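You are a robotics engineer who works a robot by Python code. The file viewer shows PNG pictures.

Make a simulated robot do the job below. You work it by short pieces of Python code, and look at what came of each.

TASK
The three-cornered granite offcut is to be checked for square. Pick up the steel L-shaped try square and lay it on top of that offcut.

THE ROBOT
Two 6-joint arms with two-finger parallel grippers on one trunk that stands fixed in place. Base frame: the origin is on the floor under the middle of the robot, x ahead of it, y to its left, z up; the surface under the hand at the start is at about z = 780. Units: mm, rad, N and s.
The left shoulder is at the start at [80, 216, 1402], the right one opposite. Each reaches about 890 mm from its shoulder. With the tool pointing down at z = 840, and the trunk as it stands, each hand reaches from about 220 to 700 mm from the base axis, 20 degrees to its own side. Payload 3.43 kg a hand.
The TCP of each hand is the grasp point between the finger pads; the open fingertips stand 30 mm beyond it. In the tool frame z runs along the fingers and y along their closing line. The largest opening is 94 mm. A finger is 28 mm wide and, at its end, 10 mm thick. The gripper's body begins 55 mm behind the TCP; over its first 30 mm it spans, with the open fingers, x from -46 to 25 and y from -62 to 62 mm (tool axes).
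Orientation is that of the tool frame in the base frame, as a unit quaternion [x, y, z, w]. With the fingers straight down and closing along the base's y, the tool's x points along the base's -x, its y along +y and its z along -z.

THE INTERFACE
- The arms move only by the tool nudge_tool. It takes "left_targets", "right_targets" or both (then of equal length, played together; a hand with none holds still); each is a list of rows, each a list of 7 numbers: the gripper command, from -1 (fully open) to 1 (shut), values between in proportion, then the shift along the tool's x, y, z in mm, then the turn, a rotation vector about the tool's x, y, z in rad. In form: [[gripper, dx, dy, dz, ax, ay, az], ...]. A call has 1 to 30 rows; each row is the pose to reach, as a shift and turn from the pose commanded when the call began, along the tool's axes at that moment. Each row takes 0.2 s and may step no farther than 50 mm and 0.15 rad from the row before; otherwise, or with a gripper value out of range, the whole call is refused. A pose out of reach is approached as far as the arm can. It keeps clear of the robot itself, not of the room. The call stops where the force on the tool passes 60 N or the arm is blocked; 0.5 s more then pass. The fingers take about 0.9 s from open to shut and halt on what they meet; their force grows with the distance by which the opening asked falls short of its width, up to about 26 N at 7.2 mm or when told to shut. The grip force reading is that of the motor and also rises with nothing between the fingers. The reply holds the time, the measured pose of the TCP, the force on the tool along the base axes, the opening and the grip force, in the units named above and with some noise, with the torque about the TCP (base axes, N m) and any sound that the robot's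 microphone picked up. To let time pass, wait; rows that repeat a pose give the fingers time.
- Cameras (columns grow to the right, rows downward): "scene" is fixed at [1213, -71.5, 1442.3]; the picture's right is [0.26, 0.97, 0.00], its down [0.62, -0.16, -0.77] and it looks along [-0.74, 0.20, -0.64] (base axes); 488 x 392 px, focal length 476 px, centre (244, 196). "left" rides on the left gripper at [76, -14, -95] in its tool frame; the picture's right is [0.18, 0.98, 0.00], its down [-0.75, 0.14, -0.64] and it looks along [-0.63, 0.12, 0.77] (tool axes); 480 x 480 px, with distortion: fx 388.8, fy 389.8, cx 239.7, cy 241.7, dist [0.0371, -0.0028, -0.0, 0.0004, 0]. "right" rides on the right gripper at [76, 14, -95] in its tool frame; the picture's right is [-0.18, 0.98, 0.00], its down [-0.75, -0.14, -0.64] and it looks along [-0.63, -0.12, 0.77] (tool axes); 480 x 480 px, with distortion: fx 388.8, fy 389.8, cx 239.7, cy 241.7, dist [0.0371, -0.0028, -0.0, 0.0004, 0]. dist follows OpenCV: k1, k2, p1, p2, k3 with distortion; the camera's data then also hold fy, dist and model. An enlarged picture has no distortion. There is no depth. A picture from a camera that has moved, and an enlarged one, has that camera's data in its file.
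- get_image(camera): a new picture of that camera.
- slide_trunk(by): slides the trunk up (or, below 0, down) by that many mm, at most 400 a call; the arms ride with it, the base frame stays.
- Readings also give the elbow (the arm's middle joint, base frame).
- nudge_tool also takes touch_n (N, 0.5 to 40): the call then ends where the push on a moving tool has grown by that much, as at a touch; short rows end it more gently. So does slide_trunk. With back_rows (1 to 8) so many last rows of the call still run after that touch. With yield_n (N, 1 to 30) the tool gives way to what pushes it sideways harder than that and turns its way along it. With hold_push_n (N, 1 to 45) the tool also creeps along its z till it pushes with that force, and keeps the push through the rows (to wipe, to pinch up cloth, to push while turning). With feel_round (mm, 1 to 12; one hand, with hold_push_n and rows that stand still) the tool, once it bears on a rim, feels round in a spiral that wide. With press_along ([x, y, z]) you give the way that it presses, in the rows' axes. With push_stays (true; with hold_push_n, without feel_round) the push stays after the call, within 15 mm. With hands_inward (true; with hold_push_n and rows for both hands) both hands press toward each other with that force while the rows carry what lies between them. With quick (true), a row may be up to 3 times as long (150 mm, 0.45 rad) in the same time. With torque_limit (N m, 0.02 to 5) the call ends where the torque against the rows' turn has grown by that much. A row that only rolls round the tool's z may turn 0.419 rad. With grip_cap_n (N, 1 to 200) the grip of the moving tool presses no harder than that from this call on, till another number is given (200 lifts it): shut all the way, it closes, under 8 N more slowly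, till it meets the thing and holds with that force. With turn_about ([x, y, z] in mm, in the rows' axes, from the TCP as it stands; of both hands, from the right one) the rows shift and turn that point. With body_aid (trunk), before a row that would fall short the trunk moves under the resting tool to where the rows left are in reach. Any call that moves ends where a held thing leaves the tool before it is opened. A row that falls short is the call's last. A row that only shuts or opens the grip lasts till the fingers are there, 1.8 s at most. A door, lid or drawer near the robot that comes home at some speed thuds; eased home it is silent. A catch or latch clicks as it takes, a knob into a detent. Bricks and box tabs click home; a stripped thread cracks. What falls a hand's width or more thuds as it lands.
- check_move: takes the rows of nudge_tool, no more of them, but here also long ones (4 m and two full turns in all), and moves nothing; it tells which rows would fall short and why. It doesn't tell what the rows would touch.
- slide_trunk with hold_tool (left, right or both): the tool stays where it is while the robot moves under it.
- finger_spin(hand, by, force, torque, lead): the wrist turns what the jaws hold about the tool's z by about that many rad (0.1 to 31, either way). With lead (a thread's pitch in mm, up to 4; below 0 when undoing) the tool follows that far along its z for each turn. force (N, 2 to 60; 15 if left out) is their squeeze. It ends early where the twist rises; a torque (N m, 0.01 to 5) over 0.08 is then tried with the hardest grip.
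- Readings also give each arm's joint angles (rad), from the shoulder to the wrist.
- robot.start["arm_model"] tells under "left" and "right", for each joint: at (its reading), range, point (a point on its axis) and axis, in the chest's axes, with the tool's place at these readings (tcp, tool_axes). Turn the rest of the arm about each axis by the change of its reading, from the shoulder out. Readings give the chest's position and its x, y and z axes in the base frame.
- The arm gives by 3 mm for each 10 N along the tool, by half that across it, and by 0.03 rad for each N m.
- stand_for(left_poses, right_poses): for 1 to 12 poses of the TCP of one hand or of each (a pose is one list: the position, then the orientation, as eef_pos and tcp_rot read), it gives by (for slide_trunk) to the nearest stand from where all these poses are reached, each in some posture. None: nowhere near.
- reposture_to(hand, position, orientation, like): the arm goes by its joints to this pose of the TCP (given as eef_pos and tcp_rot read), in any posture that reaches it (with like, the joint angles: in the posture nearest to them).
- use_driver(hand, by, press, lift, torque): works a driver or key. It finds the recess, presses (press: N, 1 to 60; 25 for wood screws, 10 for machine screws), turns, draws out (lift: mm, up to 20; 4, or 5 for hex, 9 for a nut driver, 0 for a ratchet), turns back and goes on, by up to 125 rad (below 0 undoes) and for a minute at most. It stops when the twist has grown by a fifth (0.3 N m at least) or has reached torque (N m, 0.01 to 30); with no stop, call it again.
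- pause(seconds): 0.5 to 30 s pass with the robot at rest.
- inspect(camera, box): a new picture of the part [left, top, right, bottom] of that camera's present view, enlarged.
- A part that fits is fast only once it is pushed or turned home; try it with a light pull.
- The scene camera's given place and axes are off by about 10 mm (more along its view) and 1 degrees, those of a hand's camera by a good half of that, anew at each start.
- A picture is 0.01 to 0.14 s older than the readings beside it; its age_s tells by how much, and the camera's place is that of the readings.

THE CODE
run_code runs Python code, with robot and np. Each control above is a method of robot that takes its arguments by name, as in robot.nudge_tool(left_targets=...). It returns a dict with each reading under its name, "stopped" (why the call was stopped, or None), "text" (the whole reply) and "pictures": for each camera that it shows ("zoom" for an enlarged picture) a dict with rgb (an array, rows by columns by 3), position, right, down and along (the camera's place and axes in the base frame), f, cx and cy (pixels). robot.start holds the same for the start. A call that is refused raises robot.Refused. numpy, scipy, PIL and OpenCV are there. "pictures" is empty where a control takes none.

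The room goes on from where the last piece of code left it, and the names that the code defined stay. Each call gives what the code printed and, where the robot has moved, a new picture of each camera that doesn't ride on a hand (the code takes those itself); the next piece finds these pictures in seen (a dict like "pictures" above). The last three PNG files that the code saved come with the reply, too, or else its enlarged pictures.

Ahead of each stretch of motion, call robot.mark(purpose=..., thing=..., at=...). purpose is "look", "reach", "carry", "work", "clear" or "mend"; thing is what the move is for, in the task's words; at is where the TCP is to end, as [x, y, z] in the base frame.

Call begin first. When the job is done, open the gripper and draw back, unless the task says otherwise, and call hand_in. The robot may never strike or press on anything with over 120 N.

Request:
begin()

```text
The code runs in /workdir/runs/start0.
t: 0.0
left_eef_pos: [466.3, 388.9, 952.9]
left_tcp_rot: [0.0, 1.0, 0.0, 0.0]
left_ft_force: [0.0, 0.3, 0.2]
left_ft_torque: [0.03, -0.07, 0.02]
left_finger_gap: 94.0
left_grasp_force: 0.1
left_joint angles: [0.422, 0.234, 0.0, 1.773, 0.0, -2.007, -0.422]
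left_elbow: [189.5, 263.1, 1056.4]
right_eef_pos: [652.2, -27.4, 1002.9]
right_tcp_rot: [0.001, 1.0, 0.0, 0.0]
right_ft_force: [0.0, 0.5, 0.1]
right_ft_torque: [-0.02, -0.01, -0.01]
right_finger_gap: 93.6
right_grasp_force: 0.1
right_joint angles: [-0.318, 0.792, 0.0, 1.007, 0.0, -1.798, 0.318]
right_elbow: [349.8, -125.9, 1173.8]
trunk travel left (down, up): [-733.0, 107.0]
chest position: [-0.1, -0.5, 1402.1]
chest axes: [[1.0, 0.0002, -0.0003], [-0.0002, 1.0, -0.0001], [0.0003, 0.0001, 1.0]]
at 0 s; pictures: scene
```

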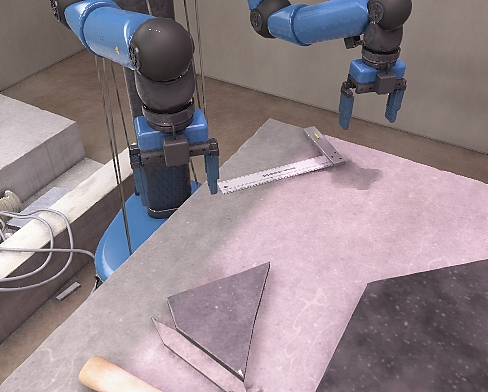

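```python
from PIL import Image
print(robot.start.keys())
print(robot.start['arm_model'])
def save(p,name,scale=1):
    im=Image.fromarray(np.asarray(p['rgb']).astype(np.uint8))
    if scale!=1: im=im.resize((im.width*scale,im.height*scale),Image.LANCZOS)
    im.save(name)
S0=robot.get_image(camera='scene')['pictures']['scene']
L0=robot.get_image(camera='left')['pictures']['left']
R0=robot.get_image(camera='right')['pictures']['right']
for p in (S0,L0,R0): print({k:v for k,v in p.items() if k!='rgb'})
save(S0,'s0.png',2);save(L0,'l0.png',2);save(R0,'r0.png',2)
```

```text
dict_keys(['stopped', 'text', 't', 'left_eef_pos', 'left_tcp_rot', 'left_ft_force', 'left_ft_torque', 'left_finger_gap', 'left_grasp_force', 'left_joint angles', 'left_elbow', 'right_eef_pos', 'right_tcp_rot', 'right_ft_force', 'right_ft_torque', 'right_finger_gap', 'right_grasp_force', 'right_joint angles', 'right_elbow', 'trunk travel left (down, up)', 'chest position', 'chest axes', 'pictures', 'arm_model'])
{'left': {'at': [0.42202, 0.23318, 0.0, 1.77343, 0.0, -2.00661, -0.42167], 'range': [[-1.8675, 1.8675], [-1.15192, 2.16421], [0.0, 0.0], [0.03491, 2.56563], [-2.86234, 2.86234], [-2.00713, 2.00713], [-3.00197, 3.00197]], 'point': [[79.6, 215.5, 102.1], [79.6, 215.5, 0.2], [102.6, 225.8, -105.5], [189.0, 264.6, -343.8], [287.2, 308.7, -334.4], [465.8, 388.9, -243.2], [465.8, 388.9, -313.2]], 'axis': [[-0.0003, -0.0001, 1.0], [0.4095, -0.9123, 0.0], [0.0, 0.0, 0.0], [0.4095, -0.9123, 0.0], [-0.8269, -0.3712, -0.4224], [0.4096, -0.9123, 0.0], [-0.0002, -0.0001, 1.0]], 'slides': [False, False, False, False, False, False, False], 'tcp': [465.9, 388.9, -448.2], 'tool_axes': [[-1.0, -0.0002, -0.0002], [-0.0002, 1.0, 0.0001], [0.0002, 0.0001, -1.0]]}, 'right': {'at': [-0.31748, 0.79186, 0.0, 1.00636, 0.0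, -1.79821, 0.3173], 'range': [[-1.8675, 1.8675], [-1.15192, 2.16421], [0.0, 0.0], [0.03491, 2.56563], [-2.86234, 2.86234], [-2.00713, 2.00713], [-3.00197, 3.00197]], 'point': [[79.6, -215.8, 102.1], [79.6, -215.7, 0.2], [153.1, -191.6, -76.2], [349.4, -127.1, -228.0], [451.4, -93.6, -241.1], [651.3, -28.0, -192.4], [651.3, -28.0, -262.4]], 'axis': [[0.0003, 0.0001, -1.0], [0.3121, -0.9501, 0.0], [0.0, 0.0, 0.0], [0.3121, -0.9501, 0.0], [0.9255, 0.304, 0.2257], [0.3121, -0.9501, 0.0001], [0.0003, 0.0, -1.0]], 'slides': [False, False, False, False, False, False, False], 'tcp': [651.3, -28.0, -397.4], 'tool_axes': [[-1.0, -0.0001, -0.0003], [-0.0001, 1.0, 0.0], [0.0003, 0.0, -1.0]]}}
{'position': array([1213. ,  -71.5, 1442.3]), 'right': array([0.2568, 0.9665, 0.    ]), 'down': array([ 0.6187, -0.1644, -0.7682]), 'along': array([-0.7424,  0.1973, -0.6402]), 'f': 475.9, 'cx': 244.0, 'cy': 196.0, 'age_s': 0.091}
{'position': array([ 391.6,  374.8, 1047.5]), 'right': array([-1.843e-01,  9.828e-01, -7.000e-04]), 'down': array([0.7523, 0.1415, 0.6435]), 'along': array([ 0.6326,  0.1181, -0.7654]), 'f': 388.8, 'cx': 239.7, 'cy': 241.7, 'fy': 389.8, 'dist': array([ 0.0371, -0.0028, -0.    ,  0.0004,  0.    ]), 'model': 'radial', 'age_s': 0.085}
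{'position': array([ 576.3,  -14.3, 1096.8]), 'right': array([1.84e-01, 9.83e-01, 9.00e-04]), 'down': array([ 0.7539, -0.1416,  0.6415]), 'along': array([ 0.6307, -0.1174, -0.7671]), 'f': 388.8, 'cx': 239.7, 'cy': 241.7, 'fy': 389.8, 'dist': array([ 0.0371, -0.0028, -0.    ,  0.0004,  0.    ]), 'model': 'radial', 'age_s': 0.083}
at 0 s; pictures: s0.png, l0.png, r0.png
```

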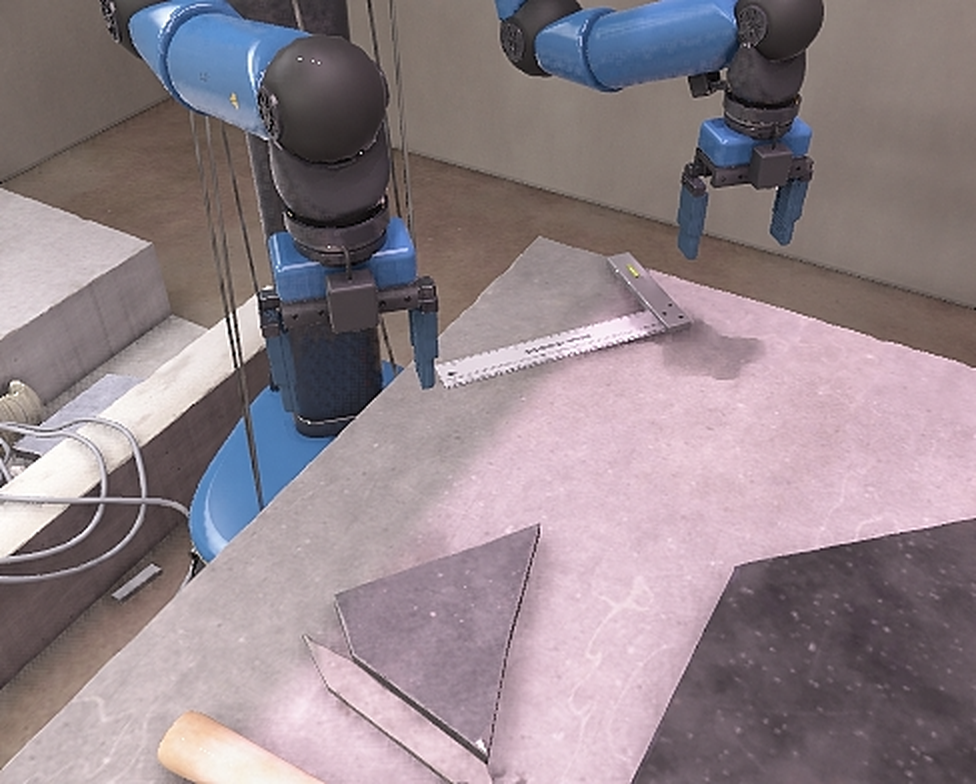

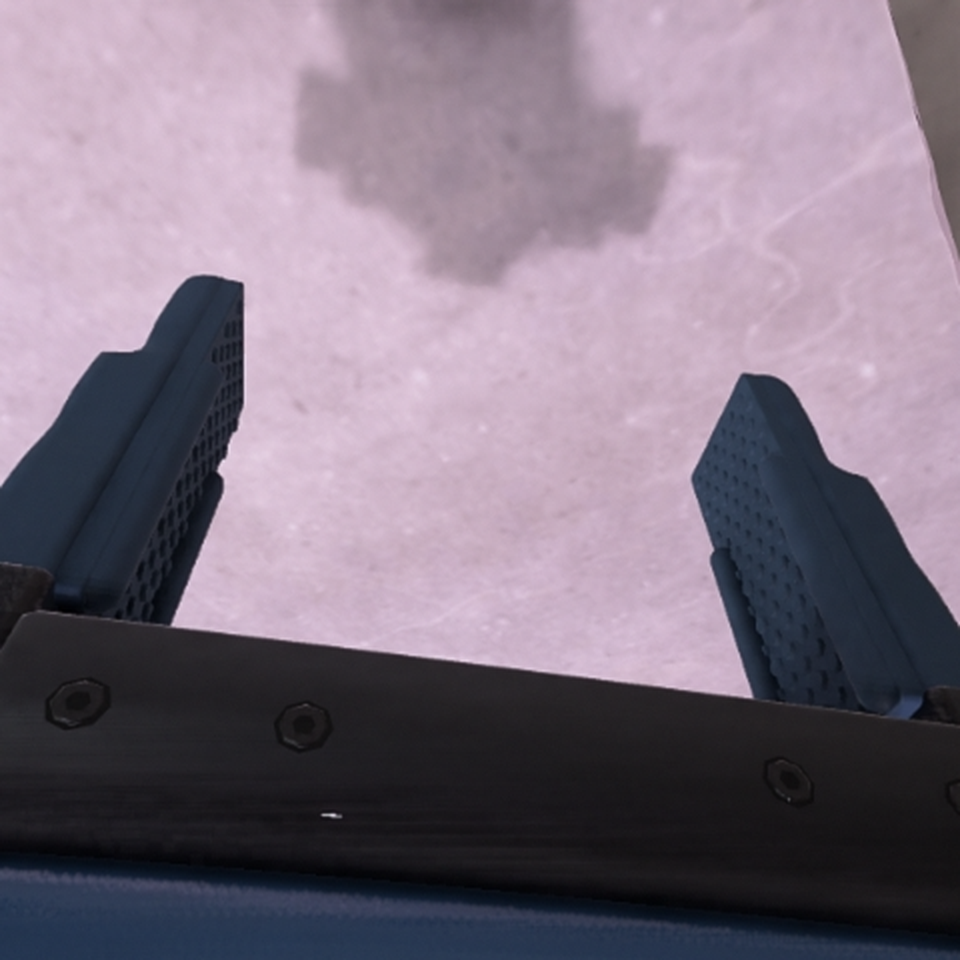

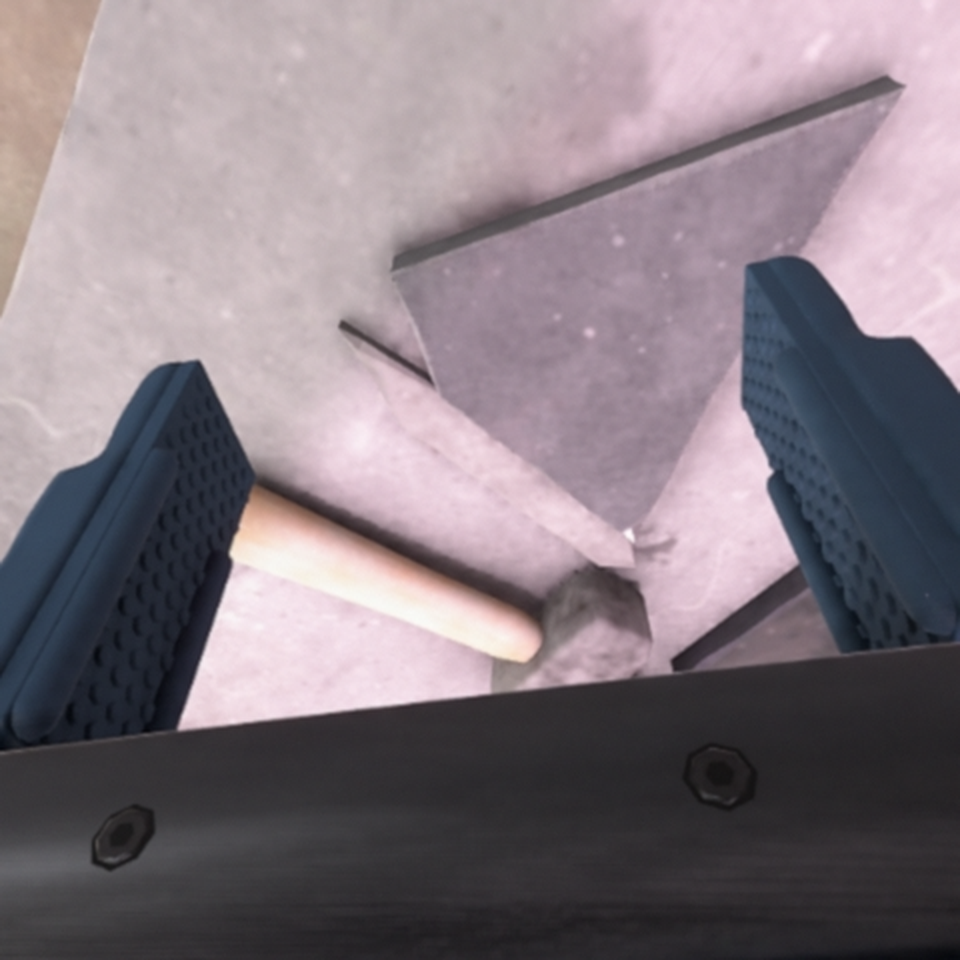

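```python
Z1=robot.inspect(camera='scene',box=[205,105,365,215])['pictures']['zoom']
Z2=robot.inspect(camera='scene',box=[130,245,300,392])['pictures']['zoom']
Z3=robot.inspect(camera='scene',box=[290,115,360,180])['pictures']['zoom']
for p in (Z1,Z2,Z3): print(p['rgb'].shape,{k:v for k,v in p.items() if k!='rgb'})
save(Z1,'z1.png');save(Z2,'z2.png');save(Z3,'z3.png')
```

```text
(392, 488, 3) {'position': array([1213. ,  -71.5, 1442.3]), 'right': array([0.2568, 0.9665, 0.    ]), 'down': array([ 0.6187, -0.1644, -0.7682]), 'along': array([-0.7424,  0.1973, -0.6402]), 'f': 1451.6, 'cx': 119.0, 'cy': 305.8, 'age_s': 0.091}
(392, 488, 3) {'position': array([1213. ,  -71.5, 1442.3]), 'right': array([0.2568, 0.9665, 0.    ]), 'down': array([ 0.6187, -0.1644, -0.7682]), 'along': array([-0.7424,  0.1973, -0.6402]), 'f': 1269.1, 'cx': 321.3, 'cy': -130.7, 'age_s': 0.091}
(392, 488, 3) {'position': array([1213. ,  -71.5, 1442.3]), 'right': array([0.2568, 0.9665, 0.    ]), 'down': array([ 0.6187, -0.1644, -0.7682]), 'along': array([-0.7424,  0.1973, -0.6402]), 'f': 2870.2, 'cx': -244.5, 'cy': 488.5, 'age_s': 0.091}
at 0 s; pictures: z1.png, z2.png, z3.png
```

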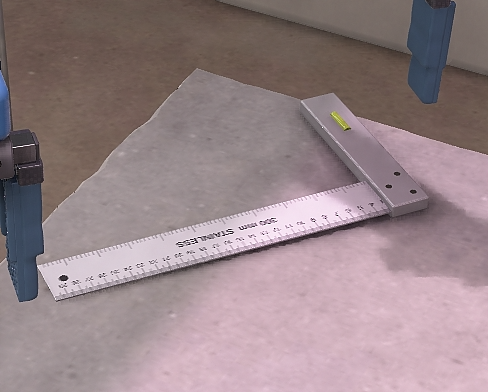

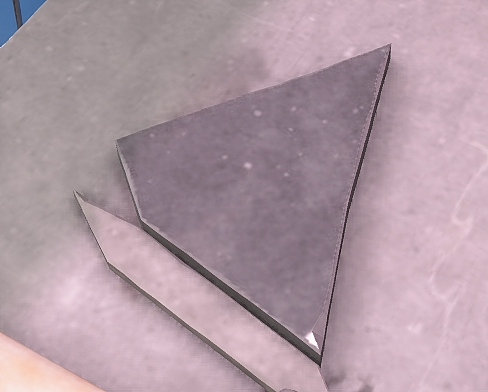

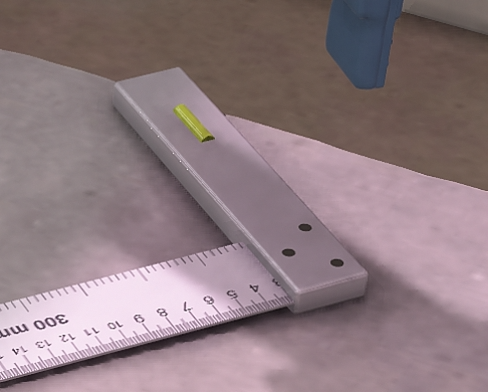

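```python
import cv2
def ray(p,u,v):
    if 'dist' in p and p['dist'] is not None:
        K=np.array([[p['f'],0,p['cx']],[0,p.get('fy',p['f']),p['cy']],[0,0,1]])
        x,y=cv2.undistortPoints(np.array([[[u,v]]],float),K,np.array(p['dist']))[0,0]
    else:
        x=(u-p['cx'])/p['f'];y=(v-p['cy'])/p.get('fy',p['f'])
    d=np.array(p['along'])+x*np.array(p['right'])+y*np.array(p['down'])
    return np.array(p['position'],float),d/np.linalg.norm(d)
def hit(p,u,v,z):
    o,d=ray(p,u,v);return o+d*(z-o[2])/d[2]
def proj(p,P):
    P=np.asarray(P,float)-p['position']
    zz=P@p['along'];x=P@p['right']/zz;y=P@p['down']/zz
    if 'dist' in p and p['dist'] is not None:
        k1,k2,p1,p2,k3=p['dist'];r2=x*x+y*y;g=1+k1*r2+k2*r2**2+k3*r2**3
        x,y=x*g+2*p1*x*y+p2*(r2+2*x*x),y*g+p1*(r2+2*y*y)+2*p2*x*y
    return np.stack([p['cx']+p['f']*x,p['cy']+p.get('fy',p['f'])*y],-1)
def ortho(p,z,x0,x1,y0,y1,s=1.0,grid=100):
    # up=+x, left=+y
    xs=np.arange(x1,x0,-1/s);ys=np.arange(y1,y0,-1/s)
    X,Y=np.meshgrid(xs,ys,indexing='ij')
    uv=proj(p,np.stack([X,Y,np.full_like(X,z)],-1)).astype(np.float32)
    im=cv2.remap(np.asarray(p['rgb']).astype(np.uint8),uv[...,0],uv[...,1],cv2.INTER_CUBIC)
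    im=np.ascontiguousarray(im)
    for x in range(int(np.ceil(x0/grid))*grid,int(x1),grid):
        r=int((x1-x)*s);cv2.line(im,(0,r),(im.shape[1],r),(0,255,0),1);cv2.putText(im,'x%d'%x,(2,r-2),0,0.4,(255,255,0))
    for y in range(int(np.ceil(y0/grid))*grid,int(y1),grid):
        c=int((y1-y)*s);cv2.line(im,(c,0),(c,im.shape[0]),(0,255,0),1);cv2.putText(im,'y%d'%y,(c+2,12),0,0.4,(255,255,0))
    return im
Image.fromarray(ortho(S0,780,100,1050,-350,650,1.0)).save('o1.png')
Image.fromarray(ortho(R0,780,450,1050,-350,350,1.4)).save('o2.png')
def tri(a,b):
    o1,d1=ray(*a);o2,d2=ray(*b)
    t=np.linalg.lstsq(np.stack([d1,-d2],1),o2-o1,rcond=None)[0]
    return ((o1+t[0]*d1+o2+t[1]*d2)/2).round(1),np.linalg.norm(o1+t[0]*d1-o2-t[1]*d2).round(1)
print(tri((Z2,391,44),(R0,905/2,87/2)))
print(tri((Z2,117,141),(R0,391/2,271/2)))
print(tri((Z2,248,166),(R0,589/2,332/2)))
print(tri((Z2,258,113),(R0,619/2,240/2)))
print(tri((Z2,312,338),(R0,628/2,534/2)))
print(tri((Z2,74,191),(R0,339/2,326/2)))
for n,uv in dict(a=(114,83),b=(179,67),c=(367,274),d=(296,294)).items(): print(n,hit(Z3,*uv,797).round(1))
for n,uv in dict(a=(39,265),b=(56,300),c=(388,213),d=(362,182)).items(): print(n,hit(Z1,*uv,785).round(1))
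```

```text
(array([669.7, 117.2, 810. ]), np.float64(8.4))
(array([700.2, -69.3, 809.7]), np.float64(6.0))
(array([740.8,   4.6, 810.3]), np.float64(6.7))
(array([703.4,  19.3, 811.3]), np.float64(6.7))
(array([859.9,  13.5, 809.6]), np.float64(7.3))
(array([723.7, -99.3, 800.8]), np.float64(5.5))
a [244.8 342.7 797. ]
b [239.8 373.9 797. ]
c [400.4 388.6 797. ]
d [405.5 356.9 797. ]
a [390.7  86.5 785. ]
b [433.   89.4 785. ]
c [396.4 358.8 785. ]
d [352.7 355.3 785. ]
at 0 s; pictures: o1.png, o2.png
```

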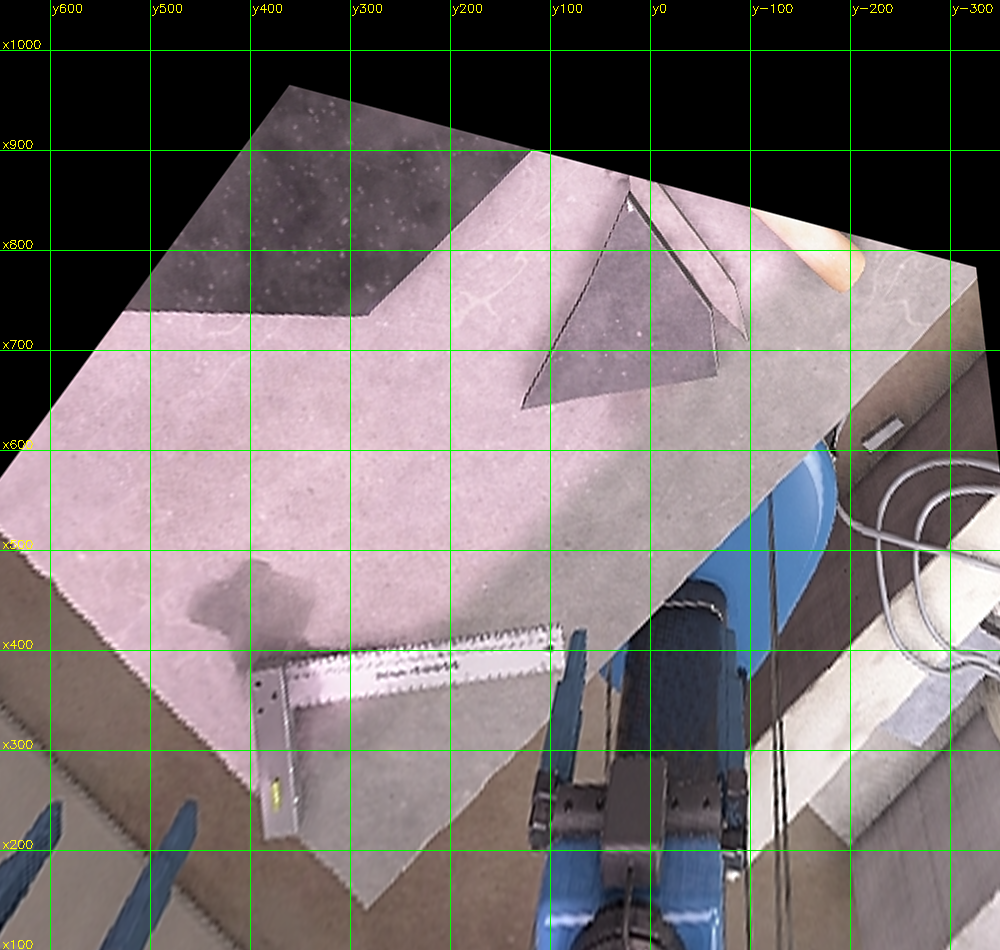

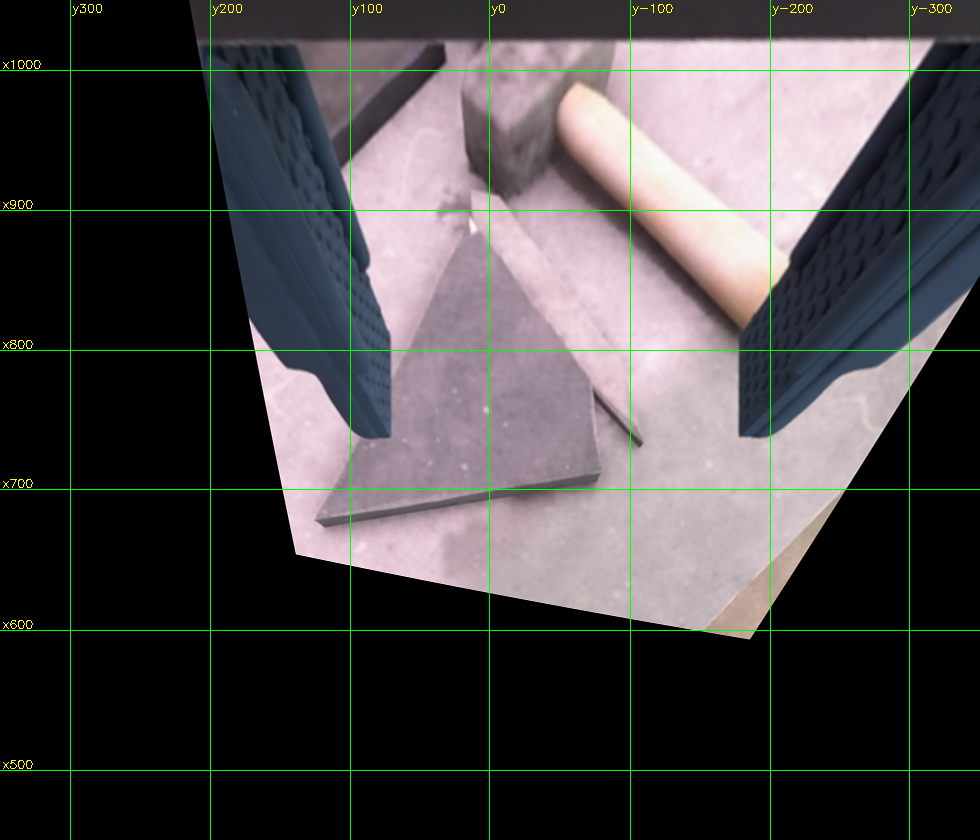

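```python
Z4=robot.inspect(camera='right',box=[150,10,470,330])['pictures']['zoom']
Z5=robot.inspect(camera='right',box=[90,180,410,400])['pictures']['zoom']
Z6=robot.inspect(camera='scene',box=[300,240,488,392])['pictures']['zoom']
for p in (Z4,Z5): print(p['rgb'].shape,{k:v for k,v in p.items() if k!='rgb'})
save(Z4,'z4.png',2);save(Z5,'z5.png',2);save(Z6,'z6.png',2)
```

```text
(480, 480, 3) {'position': array([ 576.3,  -14.3, 1096.8]), 'right': array([1.84e-01, 9.83e-01, 9.00e-04]), 'down': array([ 0.7539, -0.1416,  0.6415]), 'along': array([ 0.6307, -0.1174, -0.7671]), 'f': 589.8, 'cx': 135.5, 'cy': 346.2, 'age_s': 0.083}
(480, 480, 3) {'position': array([ 576.3,  -14.3, 1096.8]), 'right': array([1.84e-01, 9.83e-01, 9.00e-04]), 'down': array([ 0.7539, -0.1416,  0.6415]), 'along': array([ 0.6307, -0.1174, -0.7671]), 'f': 587.0, 'cx': 224.8, 'cy': 167.8, 'age_s': 0.083}
at 0 s; pictures: z4.png, z5.png, z6.png
```

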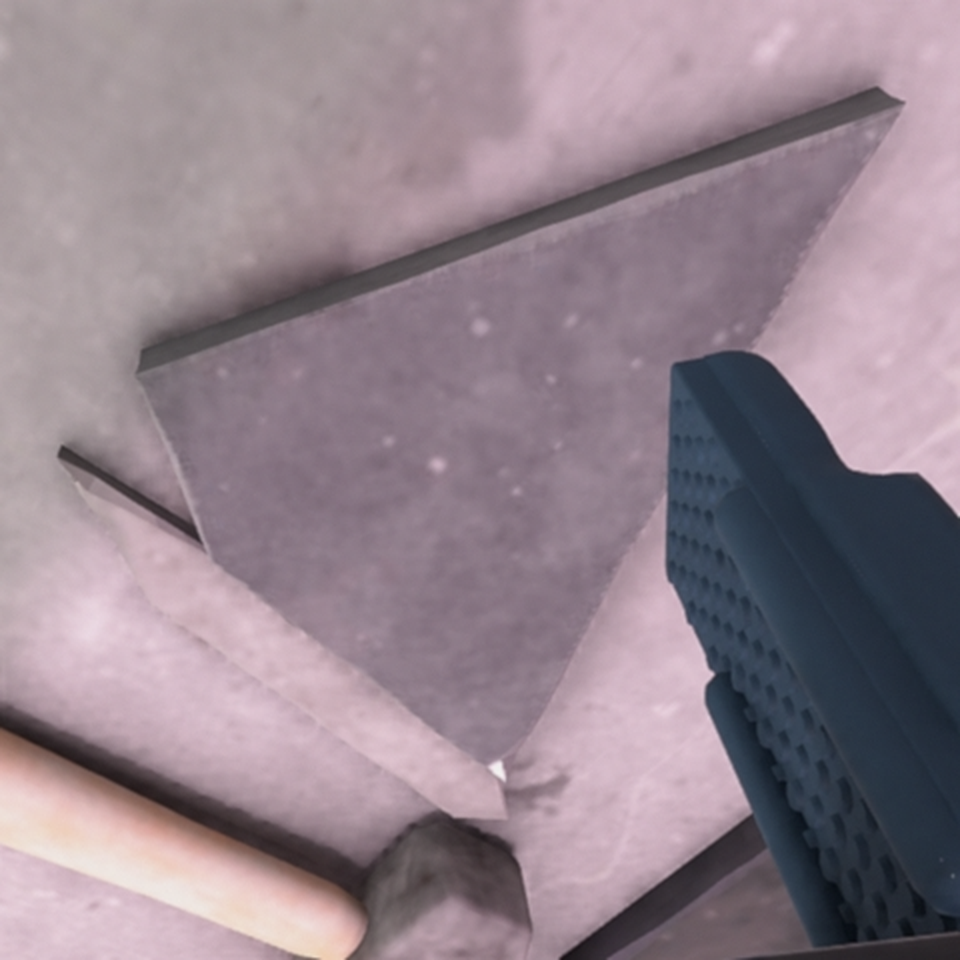

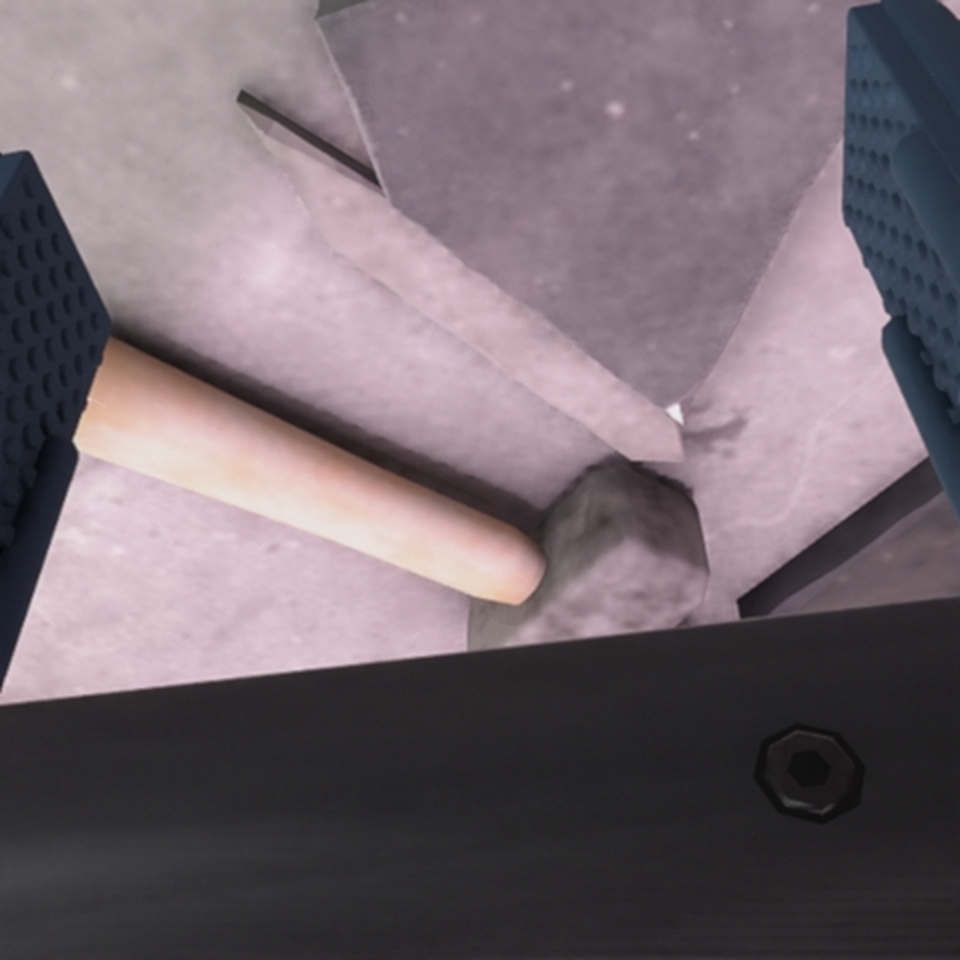

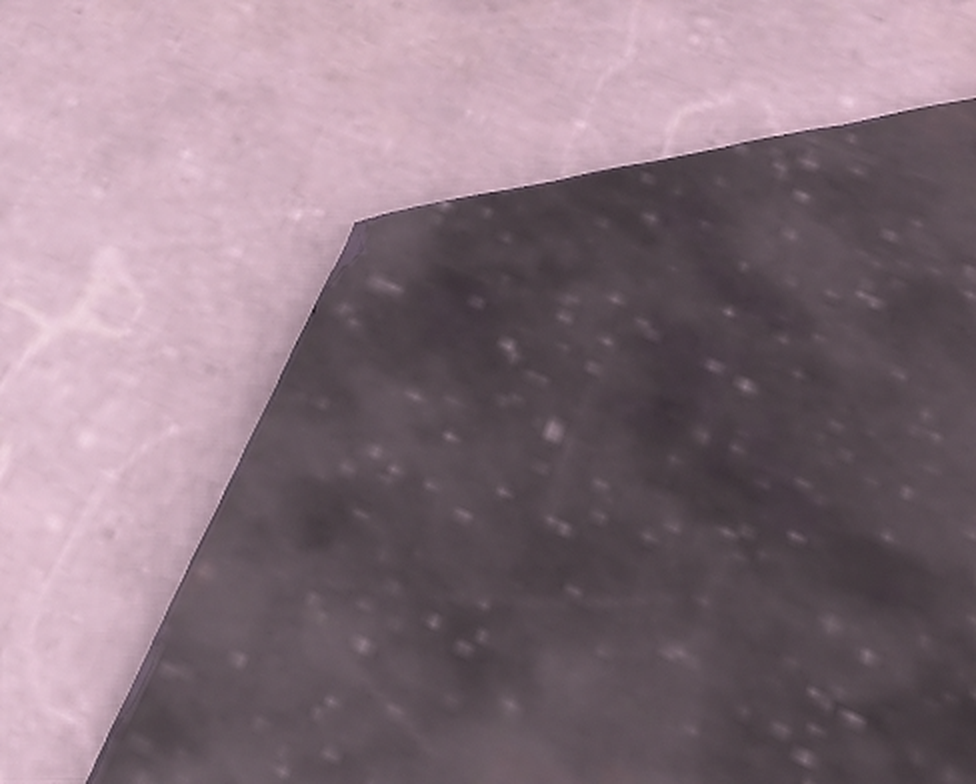

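```python
from scipy.spatial.transform import Rotation as Rot
for z in (800,805,810):
    print(z,[hit(Z4,u/2,v/2,z).round(0)[:2].tolist() for u,v in [(903,103),(138,374),(212,558),(500,770)]])
    print('   scene',[hit(Z2,u,v,z).round(0)[:2].tolist() for u,v in [(391,44),(117,141),(142,218),(318,345)]])
# thickness
for zt in (800,810):
    T=hit(Z4,903/2,103/2,zt)
    print([(h,(2*proj(Z4,T-[0,0,h])).round(0).tolist()) for h in (15,20,25,30)])
    T=hit(Z4,138/2,374/2,zt)
    print([(h,(2*proj(Z4,T-[0,0,h])).round(0).tolist()) for h in (15,20,25,30)])
Z7=robot.inspect(camera='scene',box=[325,60,425,140])['pictures']['zoom']
Z8=robot.inspect(camera='scene',box=[120,120,240,215])['pictures']['zoom']
def draw(p,pts,name,s=2):
    im=cv2.resize(np.asarray(p['rgb']).astype(np.uint8),None,fx=s,fy=s,interpolation=cv2.INTER_CUBIC)
    for q in proj(p,np.array(pts,float)):
        cv2.circle(im,(int(round(q[0]*s)),int(round(q[1]*s))),3,(255,0,0),-1)
    Image.fromarray(im).save(name)
def tips(c): return [np.array(c)+[dx,dy,-30] for dx in (-14,14) for dy in (-57,-47,47,57)]
draw(Z7,tips(robot.start['left_eef_pos']),'z7.png');draw(Z8,tips(robot.start['right_eef_pos']),'z8.png')
draw(R0,tips(robot.start['right_eef_pos']),'r0.png')
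```

```text
800 [[673.0, 117.0], [705.0, -74.0], [765.0, -67.0], [870.0, 12.0]]
   scene [[659.0, 125.0], [693.0, -66.0], [754.0, -60.0], [859.0, 21.0]]
805 [[671.0, 115.0], [702.0, -73.0], [762.0, -67.0], [865.0, 12.0]]
   scene [[664.0, 123.0], [697.0, -66.0], [757.0, -60.0], [862.0, 20.0]]
810 [[669.0, 112.0], [700.0, -72.0], [759.0, -66.0], [860.0, 11.0]]
   scene [[668.0, 122.0], [701.0, -66.0], [761.0, -60.0], [865.0, 19.0]]
[(15, [877.0, 87.0]), (20, [869.0, 82.0]), (25, [861.0, 77.0]), (30, [854.0, 72.0])]
[(15, [143.0, 351.0]), (20, [144.0, 343.0]), (25, [145.0, 336.0]), (30, [147.0, 329.0])]
[(15, [877.0, 87.0]), (20, [868.0, 81.0]), (25, [860.0, 76.0]), (30, [852.0, 71.0])]
[(15, [143.0, 350.0]), (20, [144.0, 342.0]), (25, [146.0, 335.0]), (30, [147.0, 327.0])]
at 0 s; pictures: z7.png, z8.png, r0.png
```

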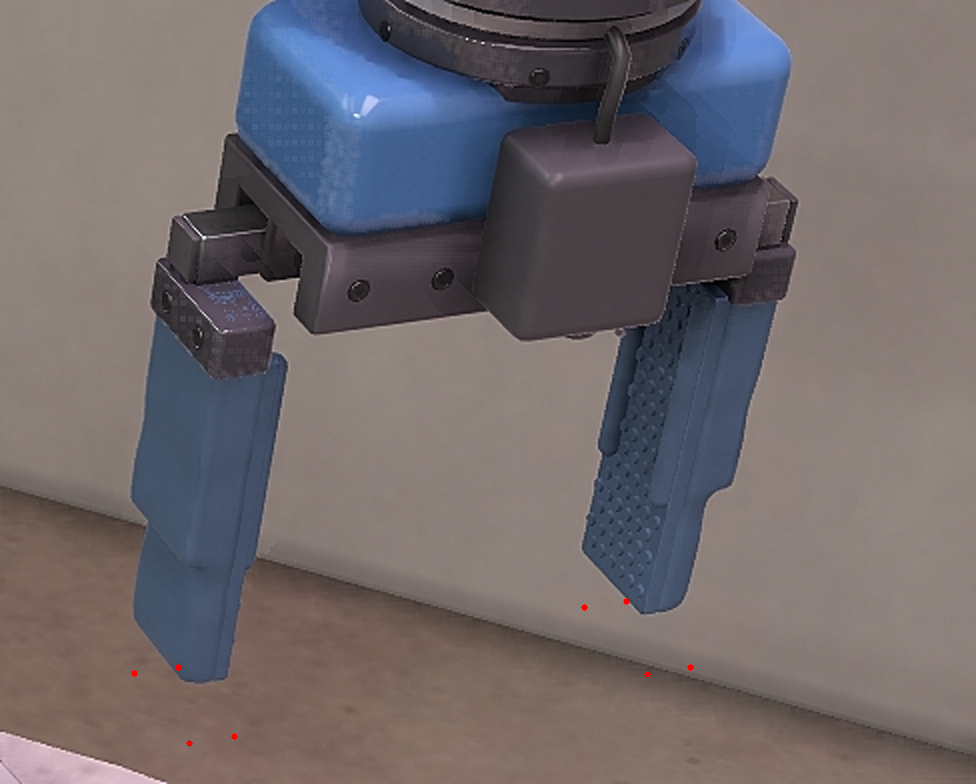

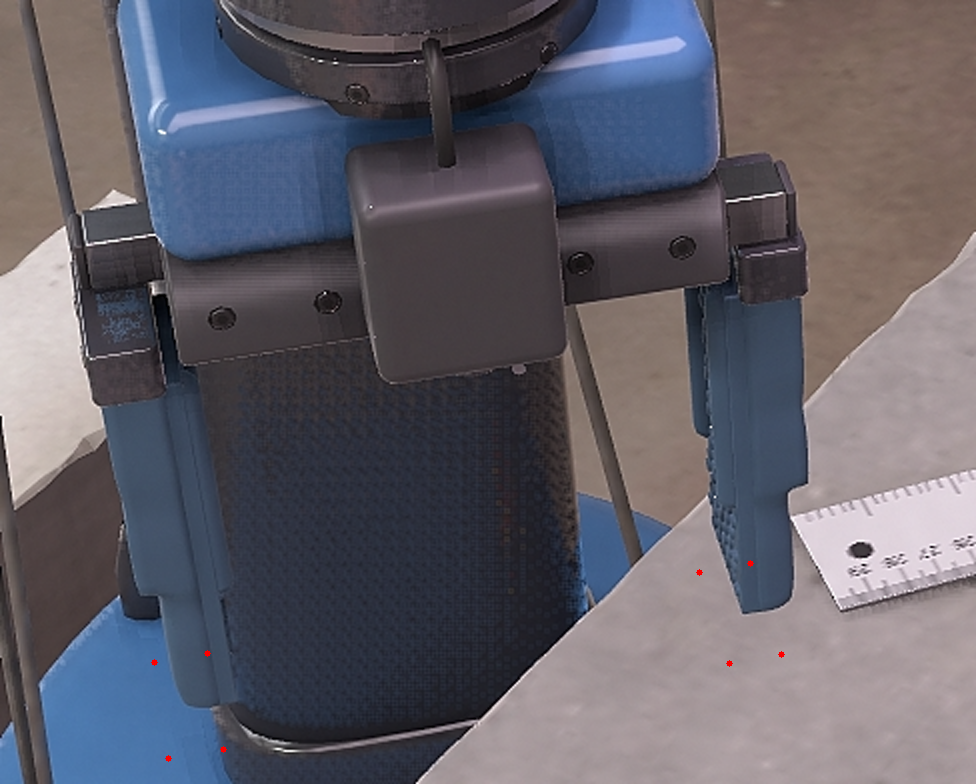

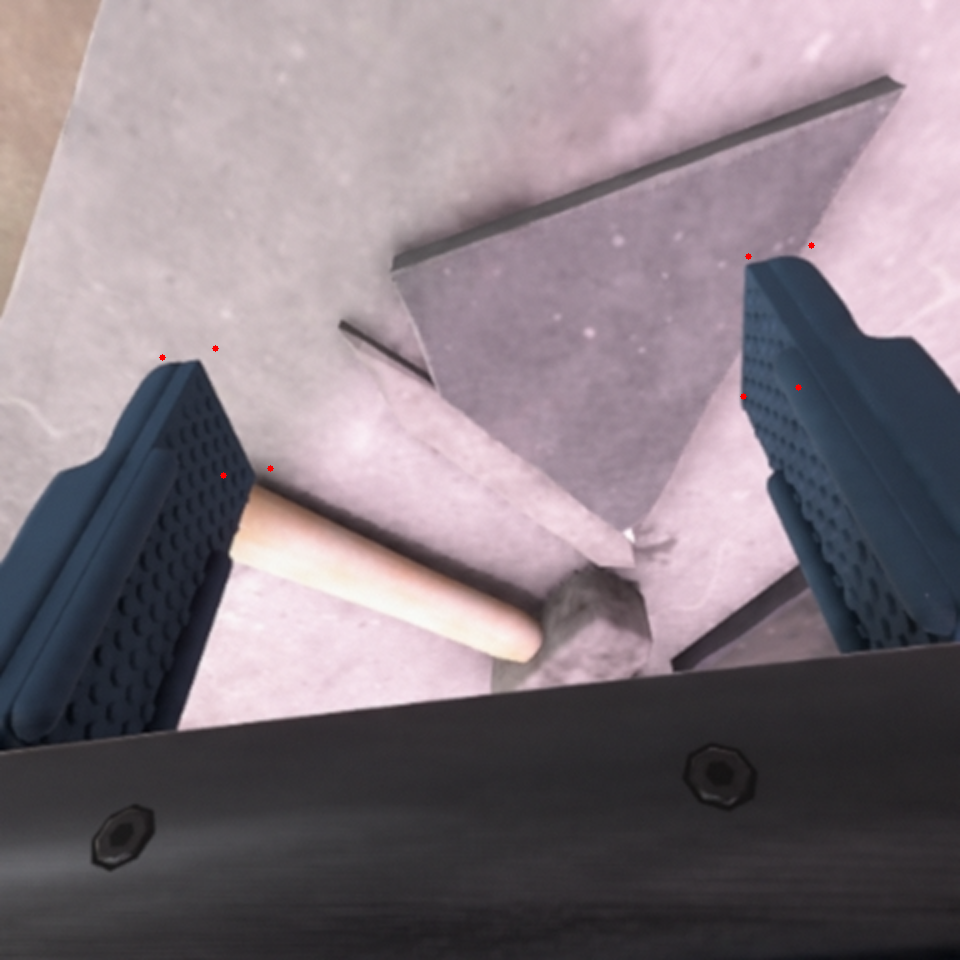

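```python
from scipy.optimize import least_squares
def corr(p,c):
    # c: rotvec(3) and shift(3) in camera axes
    M=np.stack([p['right'],p['down'],p['along']],1)
    U,_,Vt=np.linalg.svd(M);M=U@Vt
    M2=M@Rot.from_rotvec(c[:3]).as_matrix()
    q=dict(p);q['right'],q['down'],q['along']=M2.T;q['position']=np.array(p['position'])+M@c[3:]
    return q
Lp=np.array(robot.start['left_eef_pos']);Rp=np.array(robot.start['right_eef_pos'])
fs=[(Z7,Lp+[-14,47,-30],(582,548)),(Z7,Lp+[14,47,-30],(643,614)),(Z7,Lp+[14,-47,-30],(229,679)),
    (Z8,Rp+[14,47,-30],(744,613)),(Z8,Rp+[-14,47,-30],(712,520))]
fr=[(R0,Rp+[-14,47,-30],(746,265)),(R0,Rp+[14,47,-30],(742,405)),(R0,Rp+[-14,-47,-30],(198,360)),(R0,Rp+[14,-47,-30],(256,478))]
fl=[(L0,Lp+[-14,47,-30],(743,373)),(L0,Lp+[14,47,-30],(692,478)),(L0,Lp+[-14,-47,-30],(243,283)),(L0,Lp+[14,-47,-30],(243,412))]
sh=[((391,44),(903,103)),((117,141),(138,374)),((142,218),(212,558)),((248,166),(437,464)),((258,113),(480,326)),((312,338),(498,770))]
def res(x):
    cs,cr,cl,zt=x[:6],x[6:12],x[12:18],x[18]
    r=[]
    for p,P,uv in fs: r+=list((2*proj(corr(p,cs),P)-uv)/6)
    for p,P,uv in fr: r+=list((2*proj(corr(p,cr),P)-uv)/4)
    for p,P,uv in fl: r+=list((2*proj(corr(p,cl),P)-uv)/4)
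    for a,b in sh: r+=list((hit(corr(Z2,cs),*a,zt)-hit(corr(Z4,cr),b[0]/2,b[1]/2,zt))[:2]/1.0)
    r+=list(cs[:3]/0.012)+list(cs[3:]/8)+list(cr[:3]/0.007)+list(cr[3:]/3.5)+list(cl[:3]/0.007)+list(cl[3:]/3.5)+[(zt-795)/4]
    return np.array(r)
sol=least_squares(res,np.r_[np.zeros(18),795]);x=sol.x
cs,cr,cl,zt=x[:6],x[6:12],x[12:18],x[18]
print(cs.round(4),cr.round(4),cl.round(4),zt);print(res(x).round(1))
poly=np.array([hit(corr(Z4,cr),u/2,v/2,zt)[:2] for u,v in [(903,103),(138,374),(212,558),(500,770)]]);print(poly.round(1))
for z in (792,796,800):
    c=[hit(corr(Z3,cs),*uv,z) for uv in [(114,83),(179,67),(367,274),(296,294)]]
    print(z,np.round(c,1).tolist())
T=hit(corr(Z3,cs),296,294,796);print([(h,proj(corr(Z3,cs),T-[0,0,h]).round(0).tolist()) for h in (10,12,14,16,18)])
for n,uv in dict(a=(39,265),b=(56,300),c=(388,213),d=(362,182)).items(): print(n,hit(corr(Z1,cs),*uv,781 if n in 'ab' else 787).round(1))
Image.fromarray(ortho(corr(S0,cs),790,100,1050,-350,650,1.0)).save('o1.png')
```

```text
[-6.6000e-03 -6.0000e-04  6.1000e-03 -1.4304e+00  5.2141e+00 -7.2311e+00] [ 5.7000e-03 -1.2000e-03 -0.0000e+00  1.7445e+00 -1.5171e+00  3.5105e+00] [ 2.3000e-03 -1.0000e-04 -2.0000e-03 -1.4668e+00 -3.7853e+00 -7.5353e+00] 797.4341089469747
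[-0.3 -0.   0.1 -0.   0.7 -0.2 -0.4 -0.3 -0.1  0.3 -0.2 -0.2 -0.4  0.4
  0.4 -0.4  0.4  0.3  0.5 -0.9 -0.   0.7 -0.4 -0.  -0.1  0.1  0.3  0.8
  0.7 -0.   0.9 -0.5 -0.3 -0.1 -1.1  0.3 -0.6 -0.4 -0.5 -0.1  0.5 -0.2
  0.7 -0.9  0.8 -0.2 -0.   0.5 -0.4  1.   0.3 -0.  -0.3 -0.4 -1.1 -2.2
  0.6]
[[671.8 117.5]
 [703.4 -72.4]
 [763.8 -65.6]
 [866.5  13. ]]
792 [[260.6, 336.8, 792.0], [256.1, 367.8, 792.0], [415.2, 382.3, 792.0], [420.0, 350.8, 792.0]]
796 [[266.5, 334.2, 796.0], [262.0, 365.1, 796.0], [420.2, 379.5, 796.0], [424.9, 348.2, 796.0]]
800 [[272.4, 331.7, 800.0], [267.9, 362.3, 800.0], [425.2, 376.7, 800.0], [429.8, 345.6, 800.0]]
[(10, [293.0, 315.0]), (12, [292.0, 319.0]), (14, [292.0, 324.0]), (16, [291.0, 328.0]), (18, [291.0, 332.0])]
a [403.4  81.1 781. ]
b [445.5  84.  781. ]
c [419.5 348.1 787. ]
d [376.6 344.7 787. ]
at 0 s; pictures: o1.png
```

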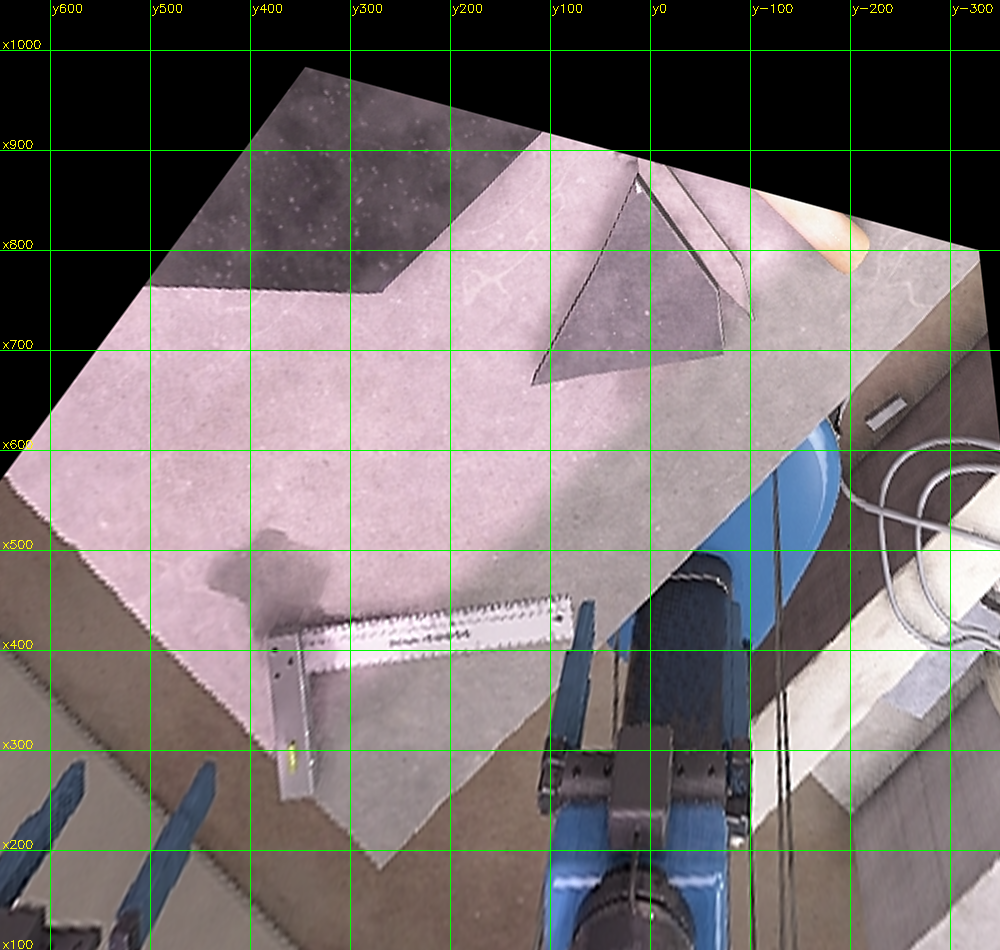

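```python
from scipy.spatial import ConvexHull
def sd(P,q):
    return cv2.pointPolygonTest(np.asarray(P,np.float32).reshape(-1,1,2),(float(q[0]),float(q[1])),True)
def inside(P,Q):
    P=np.asarray(P);E=np.roll(P,-1,0)-P
    c=E[None,:,0]*(Q[:,None,1]-P[None,:,1])-E[None,:,1]*(Q[:,None,0]-P[None,:,0])
    return (c>=0).all(1)|(c<=0).all(1)
top=np.array([[673,114],[704.5,-70],[762,-64],[858,10]])
def frame(a): 
    a=np.radians(a);return np.array([np.cos(a),np.sin(a)]),np.array([-np.sin(a),np.cos(a)])
def evalp(O,a,coms=((67,48),(54,83))):
    s,b=frame(a)
    W=lambda q:O+np.outer(q[:,0],s)+np.outer(q[:,1],b)
    e=np.c_[np.arange(0,161,4),np.full(41,31)];ei=e[inside(top,W(e))]
    bl=np.array([(u,v) for u in (2,12,23,34,44) for v in range(35,301,3)]);bi=bl[inside(top,W(bl))]
    if len(ei)<3 or len(bi)<1: return None
    far=bi[np.argmax(bi[:,1])]
    T=np.array([ei[0],ei[-1],far],float)
    H=np.vstack([ei[[0,-1]],bi]).astype(float);H=H[ConvexHull(H).vertices]
    return dict(m=min(sd(H,c) if False else sd(np.vstack([ei[[0,-1]]*[1,0],ei[[-1]],[far],ei[[0]]]),c) for c in coms),far=far,frac=len(ei)/41,
        cin=min(sd(top,W(np.array([c]))[0]) for c in coms),bb=sd(top,W(np.array([(80,150)]))[0]),grasp=W(np.array([(64,15.5)]))[0],tip=W(np.array([(23,300)]))[0])
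for a in list(range(90,200,10))+[0,10,20,30,40,50,60,70,80]:
    s,b=frame(a);best=None
    for cx in range(700,820,5):
        for cy in range(-50,70,5):
            O=np.array([cx,cy])-60*s-65*b
            r=evalp(O,a)
            if r is None: continue
            sc=min(r['m'],r['cin'])+0.05*r['far'][1]+5*r['frac']
            if best is None or sc>best[0]: best=(sc,O,r)
    r=best[2];print(a,best[1].round(0),{k:np.round(v,1).tolist() for k,v in r.items()},'reach',np.linalg.norm(r['grasp']-[80,216]).round())
```

```text
90 [825. -65.] {'m': 16.4, 'far': [44, 128], 'frac': 0.5, 'cin': 43.1, 'bb': -14.7, 'grasp': [809.5, -1.0], 'tip': [525.0, -42.0]} reach 761.0
100 [829. -73.] {'m': 15.8, 'far': [34, 122], 'frac': 0.6, 'cin': 32.3, 'bb': -27.7, 'grasp': [803.1, -12.5], 'tip': [530.0, -102.2]} reach 758.0
110 [852. -49.] {'m': 18.9, 'far': [34, 143], 'frac': 0.5, 'cin': 33.7, 'bb': -13.4, 'grasp': [815.1, 5.7], 'tip': [561.8, -130.1]} reach 765.0
120 [841. -29.] {'m': 22.0, 'far': [34, 137], 'frac': 0.7, 'cin': 41.6, 'bb': -26.8, 'grasp': [795.9, 18.2], 'tip': [570.0, -159.5]} reach 743.0
130 [843.  -4.] {'m': 29.6, 'far': [44, 143], 'frac': 0.8, 'cin': 40.8, 'bb': -21.9, 'grasp': [790.3, 34.9], 'tip': [598.8, -179.4]} reach 733.0
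140 [828.  26.] {'m': 34.5, 'far': [34, 149], 'frac': 1.0, 'cin': 35.5, 'bb': -28.4, 'grasp': [768.8, 55.5], 'tip': [617.3, -188.8]} reach 707.0
150 [819.  46.] {'m': 33.5, 'far': [44, 155], 'frac': 0.9, 'cin': 34.5, 'bb': -24.4, 'grasp': [756.3, 64.9], 'tip': [649.5, -202.0]} reach 693.0
160 [819.  61.] {'m': 33.0, 'far': [44, 152], 'frac': 0.9, 'cin': 33.5, 'bb': -9.3, 'grasp': [753.2, 67.9], 'tip': [694.4, -213.5]} reach 689.0
170 [815.  69.] {'m': 28.0, 'far': [44, 143], 'frac': 0.8, 'cin': 37.3, 'bb': 4.1, 'grasp': [749.7, 64.4], 'tip': [740.6, -222.9]} reach 687.0
180 [805.  75.] {'m': 23.3, 'far': [44, 137], 'frac': 0.7, 'cin': 44.0, 'bb': -7.1, 'grasp': [741.0, 59.5], 'tip': [782.0, -225.0]} reach 679.0
190 [778.  99.] {'m': 21.1, 'far': [44, 158], 'frac': 0.5, 'cin': 34.1, 'bb': 5.6, 'grasp': [717.5, 73.1], 'tip': [807.2, -200.0]} reach 653.0
0 [665. -50.] {'m': 28.6, 'far': [12, 161], 'frac': 0.8, 'cin': 31.7, 'bb': -23.1, 'grasp': [729.0, -34.5], 'tip': [688.0, 250.0]} reach 696.0
10 [687. -59.] {'m': 35.3, 'far': [23, 167], 'frac': 0.9, 'cin': 38.3, 'bb': -22.5, 'grasp': [747.5, -33.1], 'tip': [657.8, 240.0]} reach 712.0
20 [716. -72.] {'m': 43.2, 'far': [23, 185], 'frac': 1.0, 'cin': 45.7, 'bb': -17.6, 'grasp': [770.7, -35.1], 'tip': [634.9, 218.2]} reach 735.0
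30 [736. -81.] {'m': 38.9, 'far': [44, 197], 'frac': 0.9, 'cin': 41.1, 'bb': -5.7, 'grasp': [783.2, -35.9], 'tip': [605.5, 190.0]} reach 747.0
40 [761. -83.] {'m': 36.9, 'far': [44, 179], 'frac': 0.8, 'cin': 36.1, 'bb': 1.2, 'grasp': [799.9, -30.3], 'tip': [585.6, 161.2]} reach 761.0
50 [786. -83.] {'m': 29.9, 'far': [44, 173], 'frac': 0.7, 'cin': 31.6, 'bb': 9.7, 'grasp': [815.5, -23.8], 'tip': [571.2, 127.7]} reach 774.0
60 [801. -79.] {'m': 23.0, 'far': [44, 158], 'frac': 0.5, 'cin': 33.7, 'bb': 24.1, 'grasp': [819.9, -16.3], 'tip': [553.0, 90.5]} reach 775.0
70 [806. -79.] {'m': 19.4, 'far': [44, 137], 'frac': 0.5, 'cin': 38.2, 'bb': 7.5, 'grasp': [812.9, -13.2], 'tip': [531.5, 45.6]} reach 768.0
80 [814. -75.] {'m': 17.2, 'far': [44, 128], 'frac': 0.5, 'cin': 40.1, 'bb': -7.6, 'grasp': [809.4, -9.7], 'tip': [522.1, -0.6]} reach 764.0
at 0 s; pictures: none, as the robot has not moved
```

```python
def toolR(a,th):
    s=np.r_[frame(a)[0],0];th=np.radians(th);Z=np.array([0,0,1.])
    X=s*np.cos(th)-Z*np.sin(th);Zt=-s*np.sin(th)-Z*np.cos(th)
    return Rot.from_matrix(np.stack([X,np.cross(Zt,X),Zt],1))
def tcp_from_tip(F,R): return np.array(F,float)-30*R.as_matrix()[:,2]
heel=np.array([417.6,366.5]);aS=185.1
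Fg=heel+66*frame(aS)[0];print(Fg)
for th in (5,8,10,12,15,20):
    Rg=toolR(aS,th);Rq=toolR(153,th)
    Pg=tcp_from_tip([*Fg,784],Rg);Pq=tcp_from_tip([755,64,799],Rq)
    poses=[list(Pg)+list(Rg.as_quat()),list(Pq)+list(Rq.as_quat()),list(Pq+[0,0,50])+list(Rq.as_quat())]
    r=robot.stand_for(left_poses=[[float(v) for v in p] for p in poses]);print(th,r['text'])
```

```text
[351.86128968 360.63297641]
5 by: None
8 by: None
10 by: None
12 by: None
15 by: None
20 by: -200.0
at 0 s; pictures: scene
```

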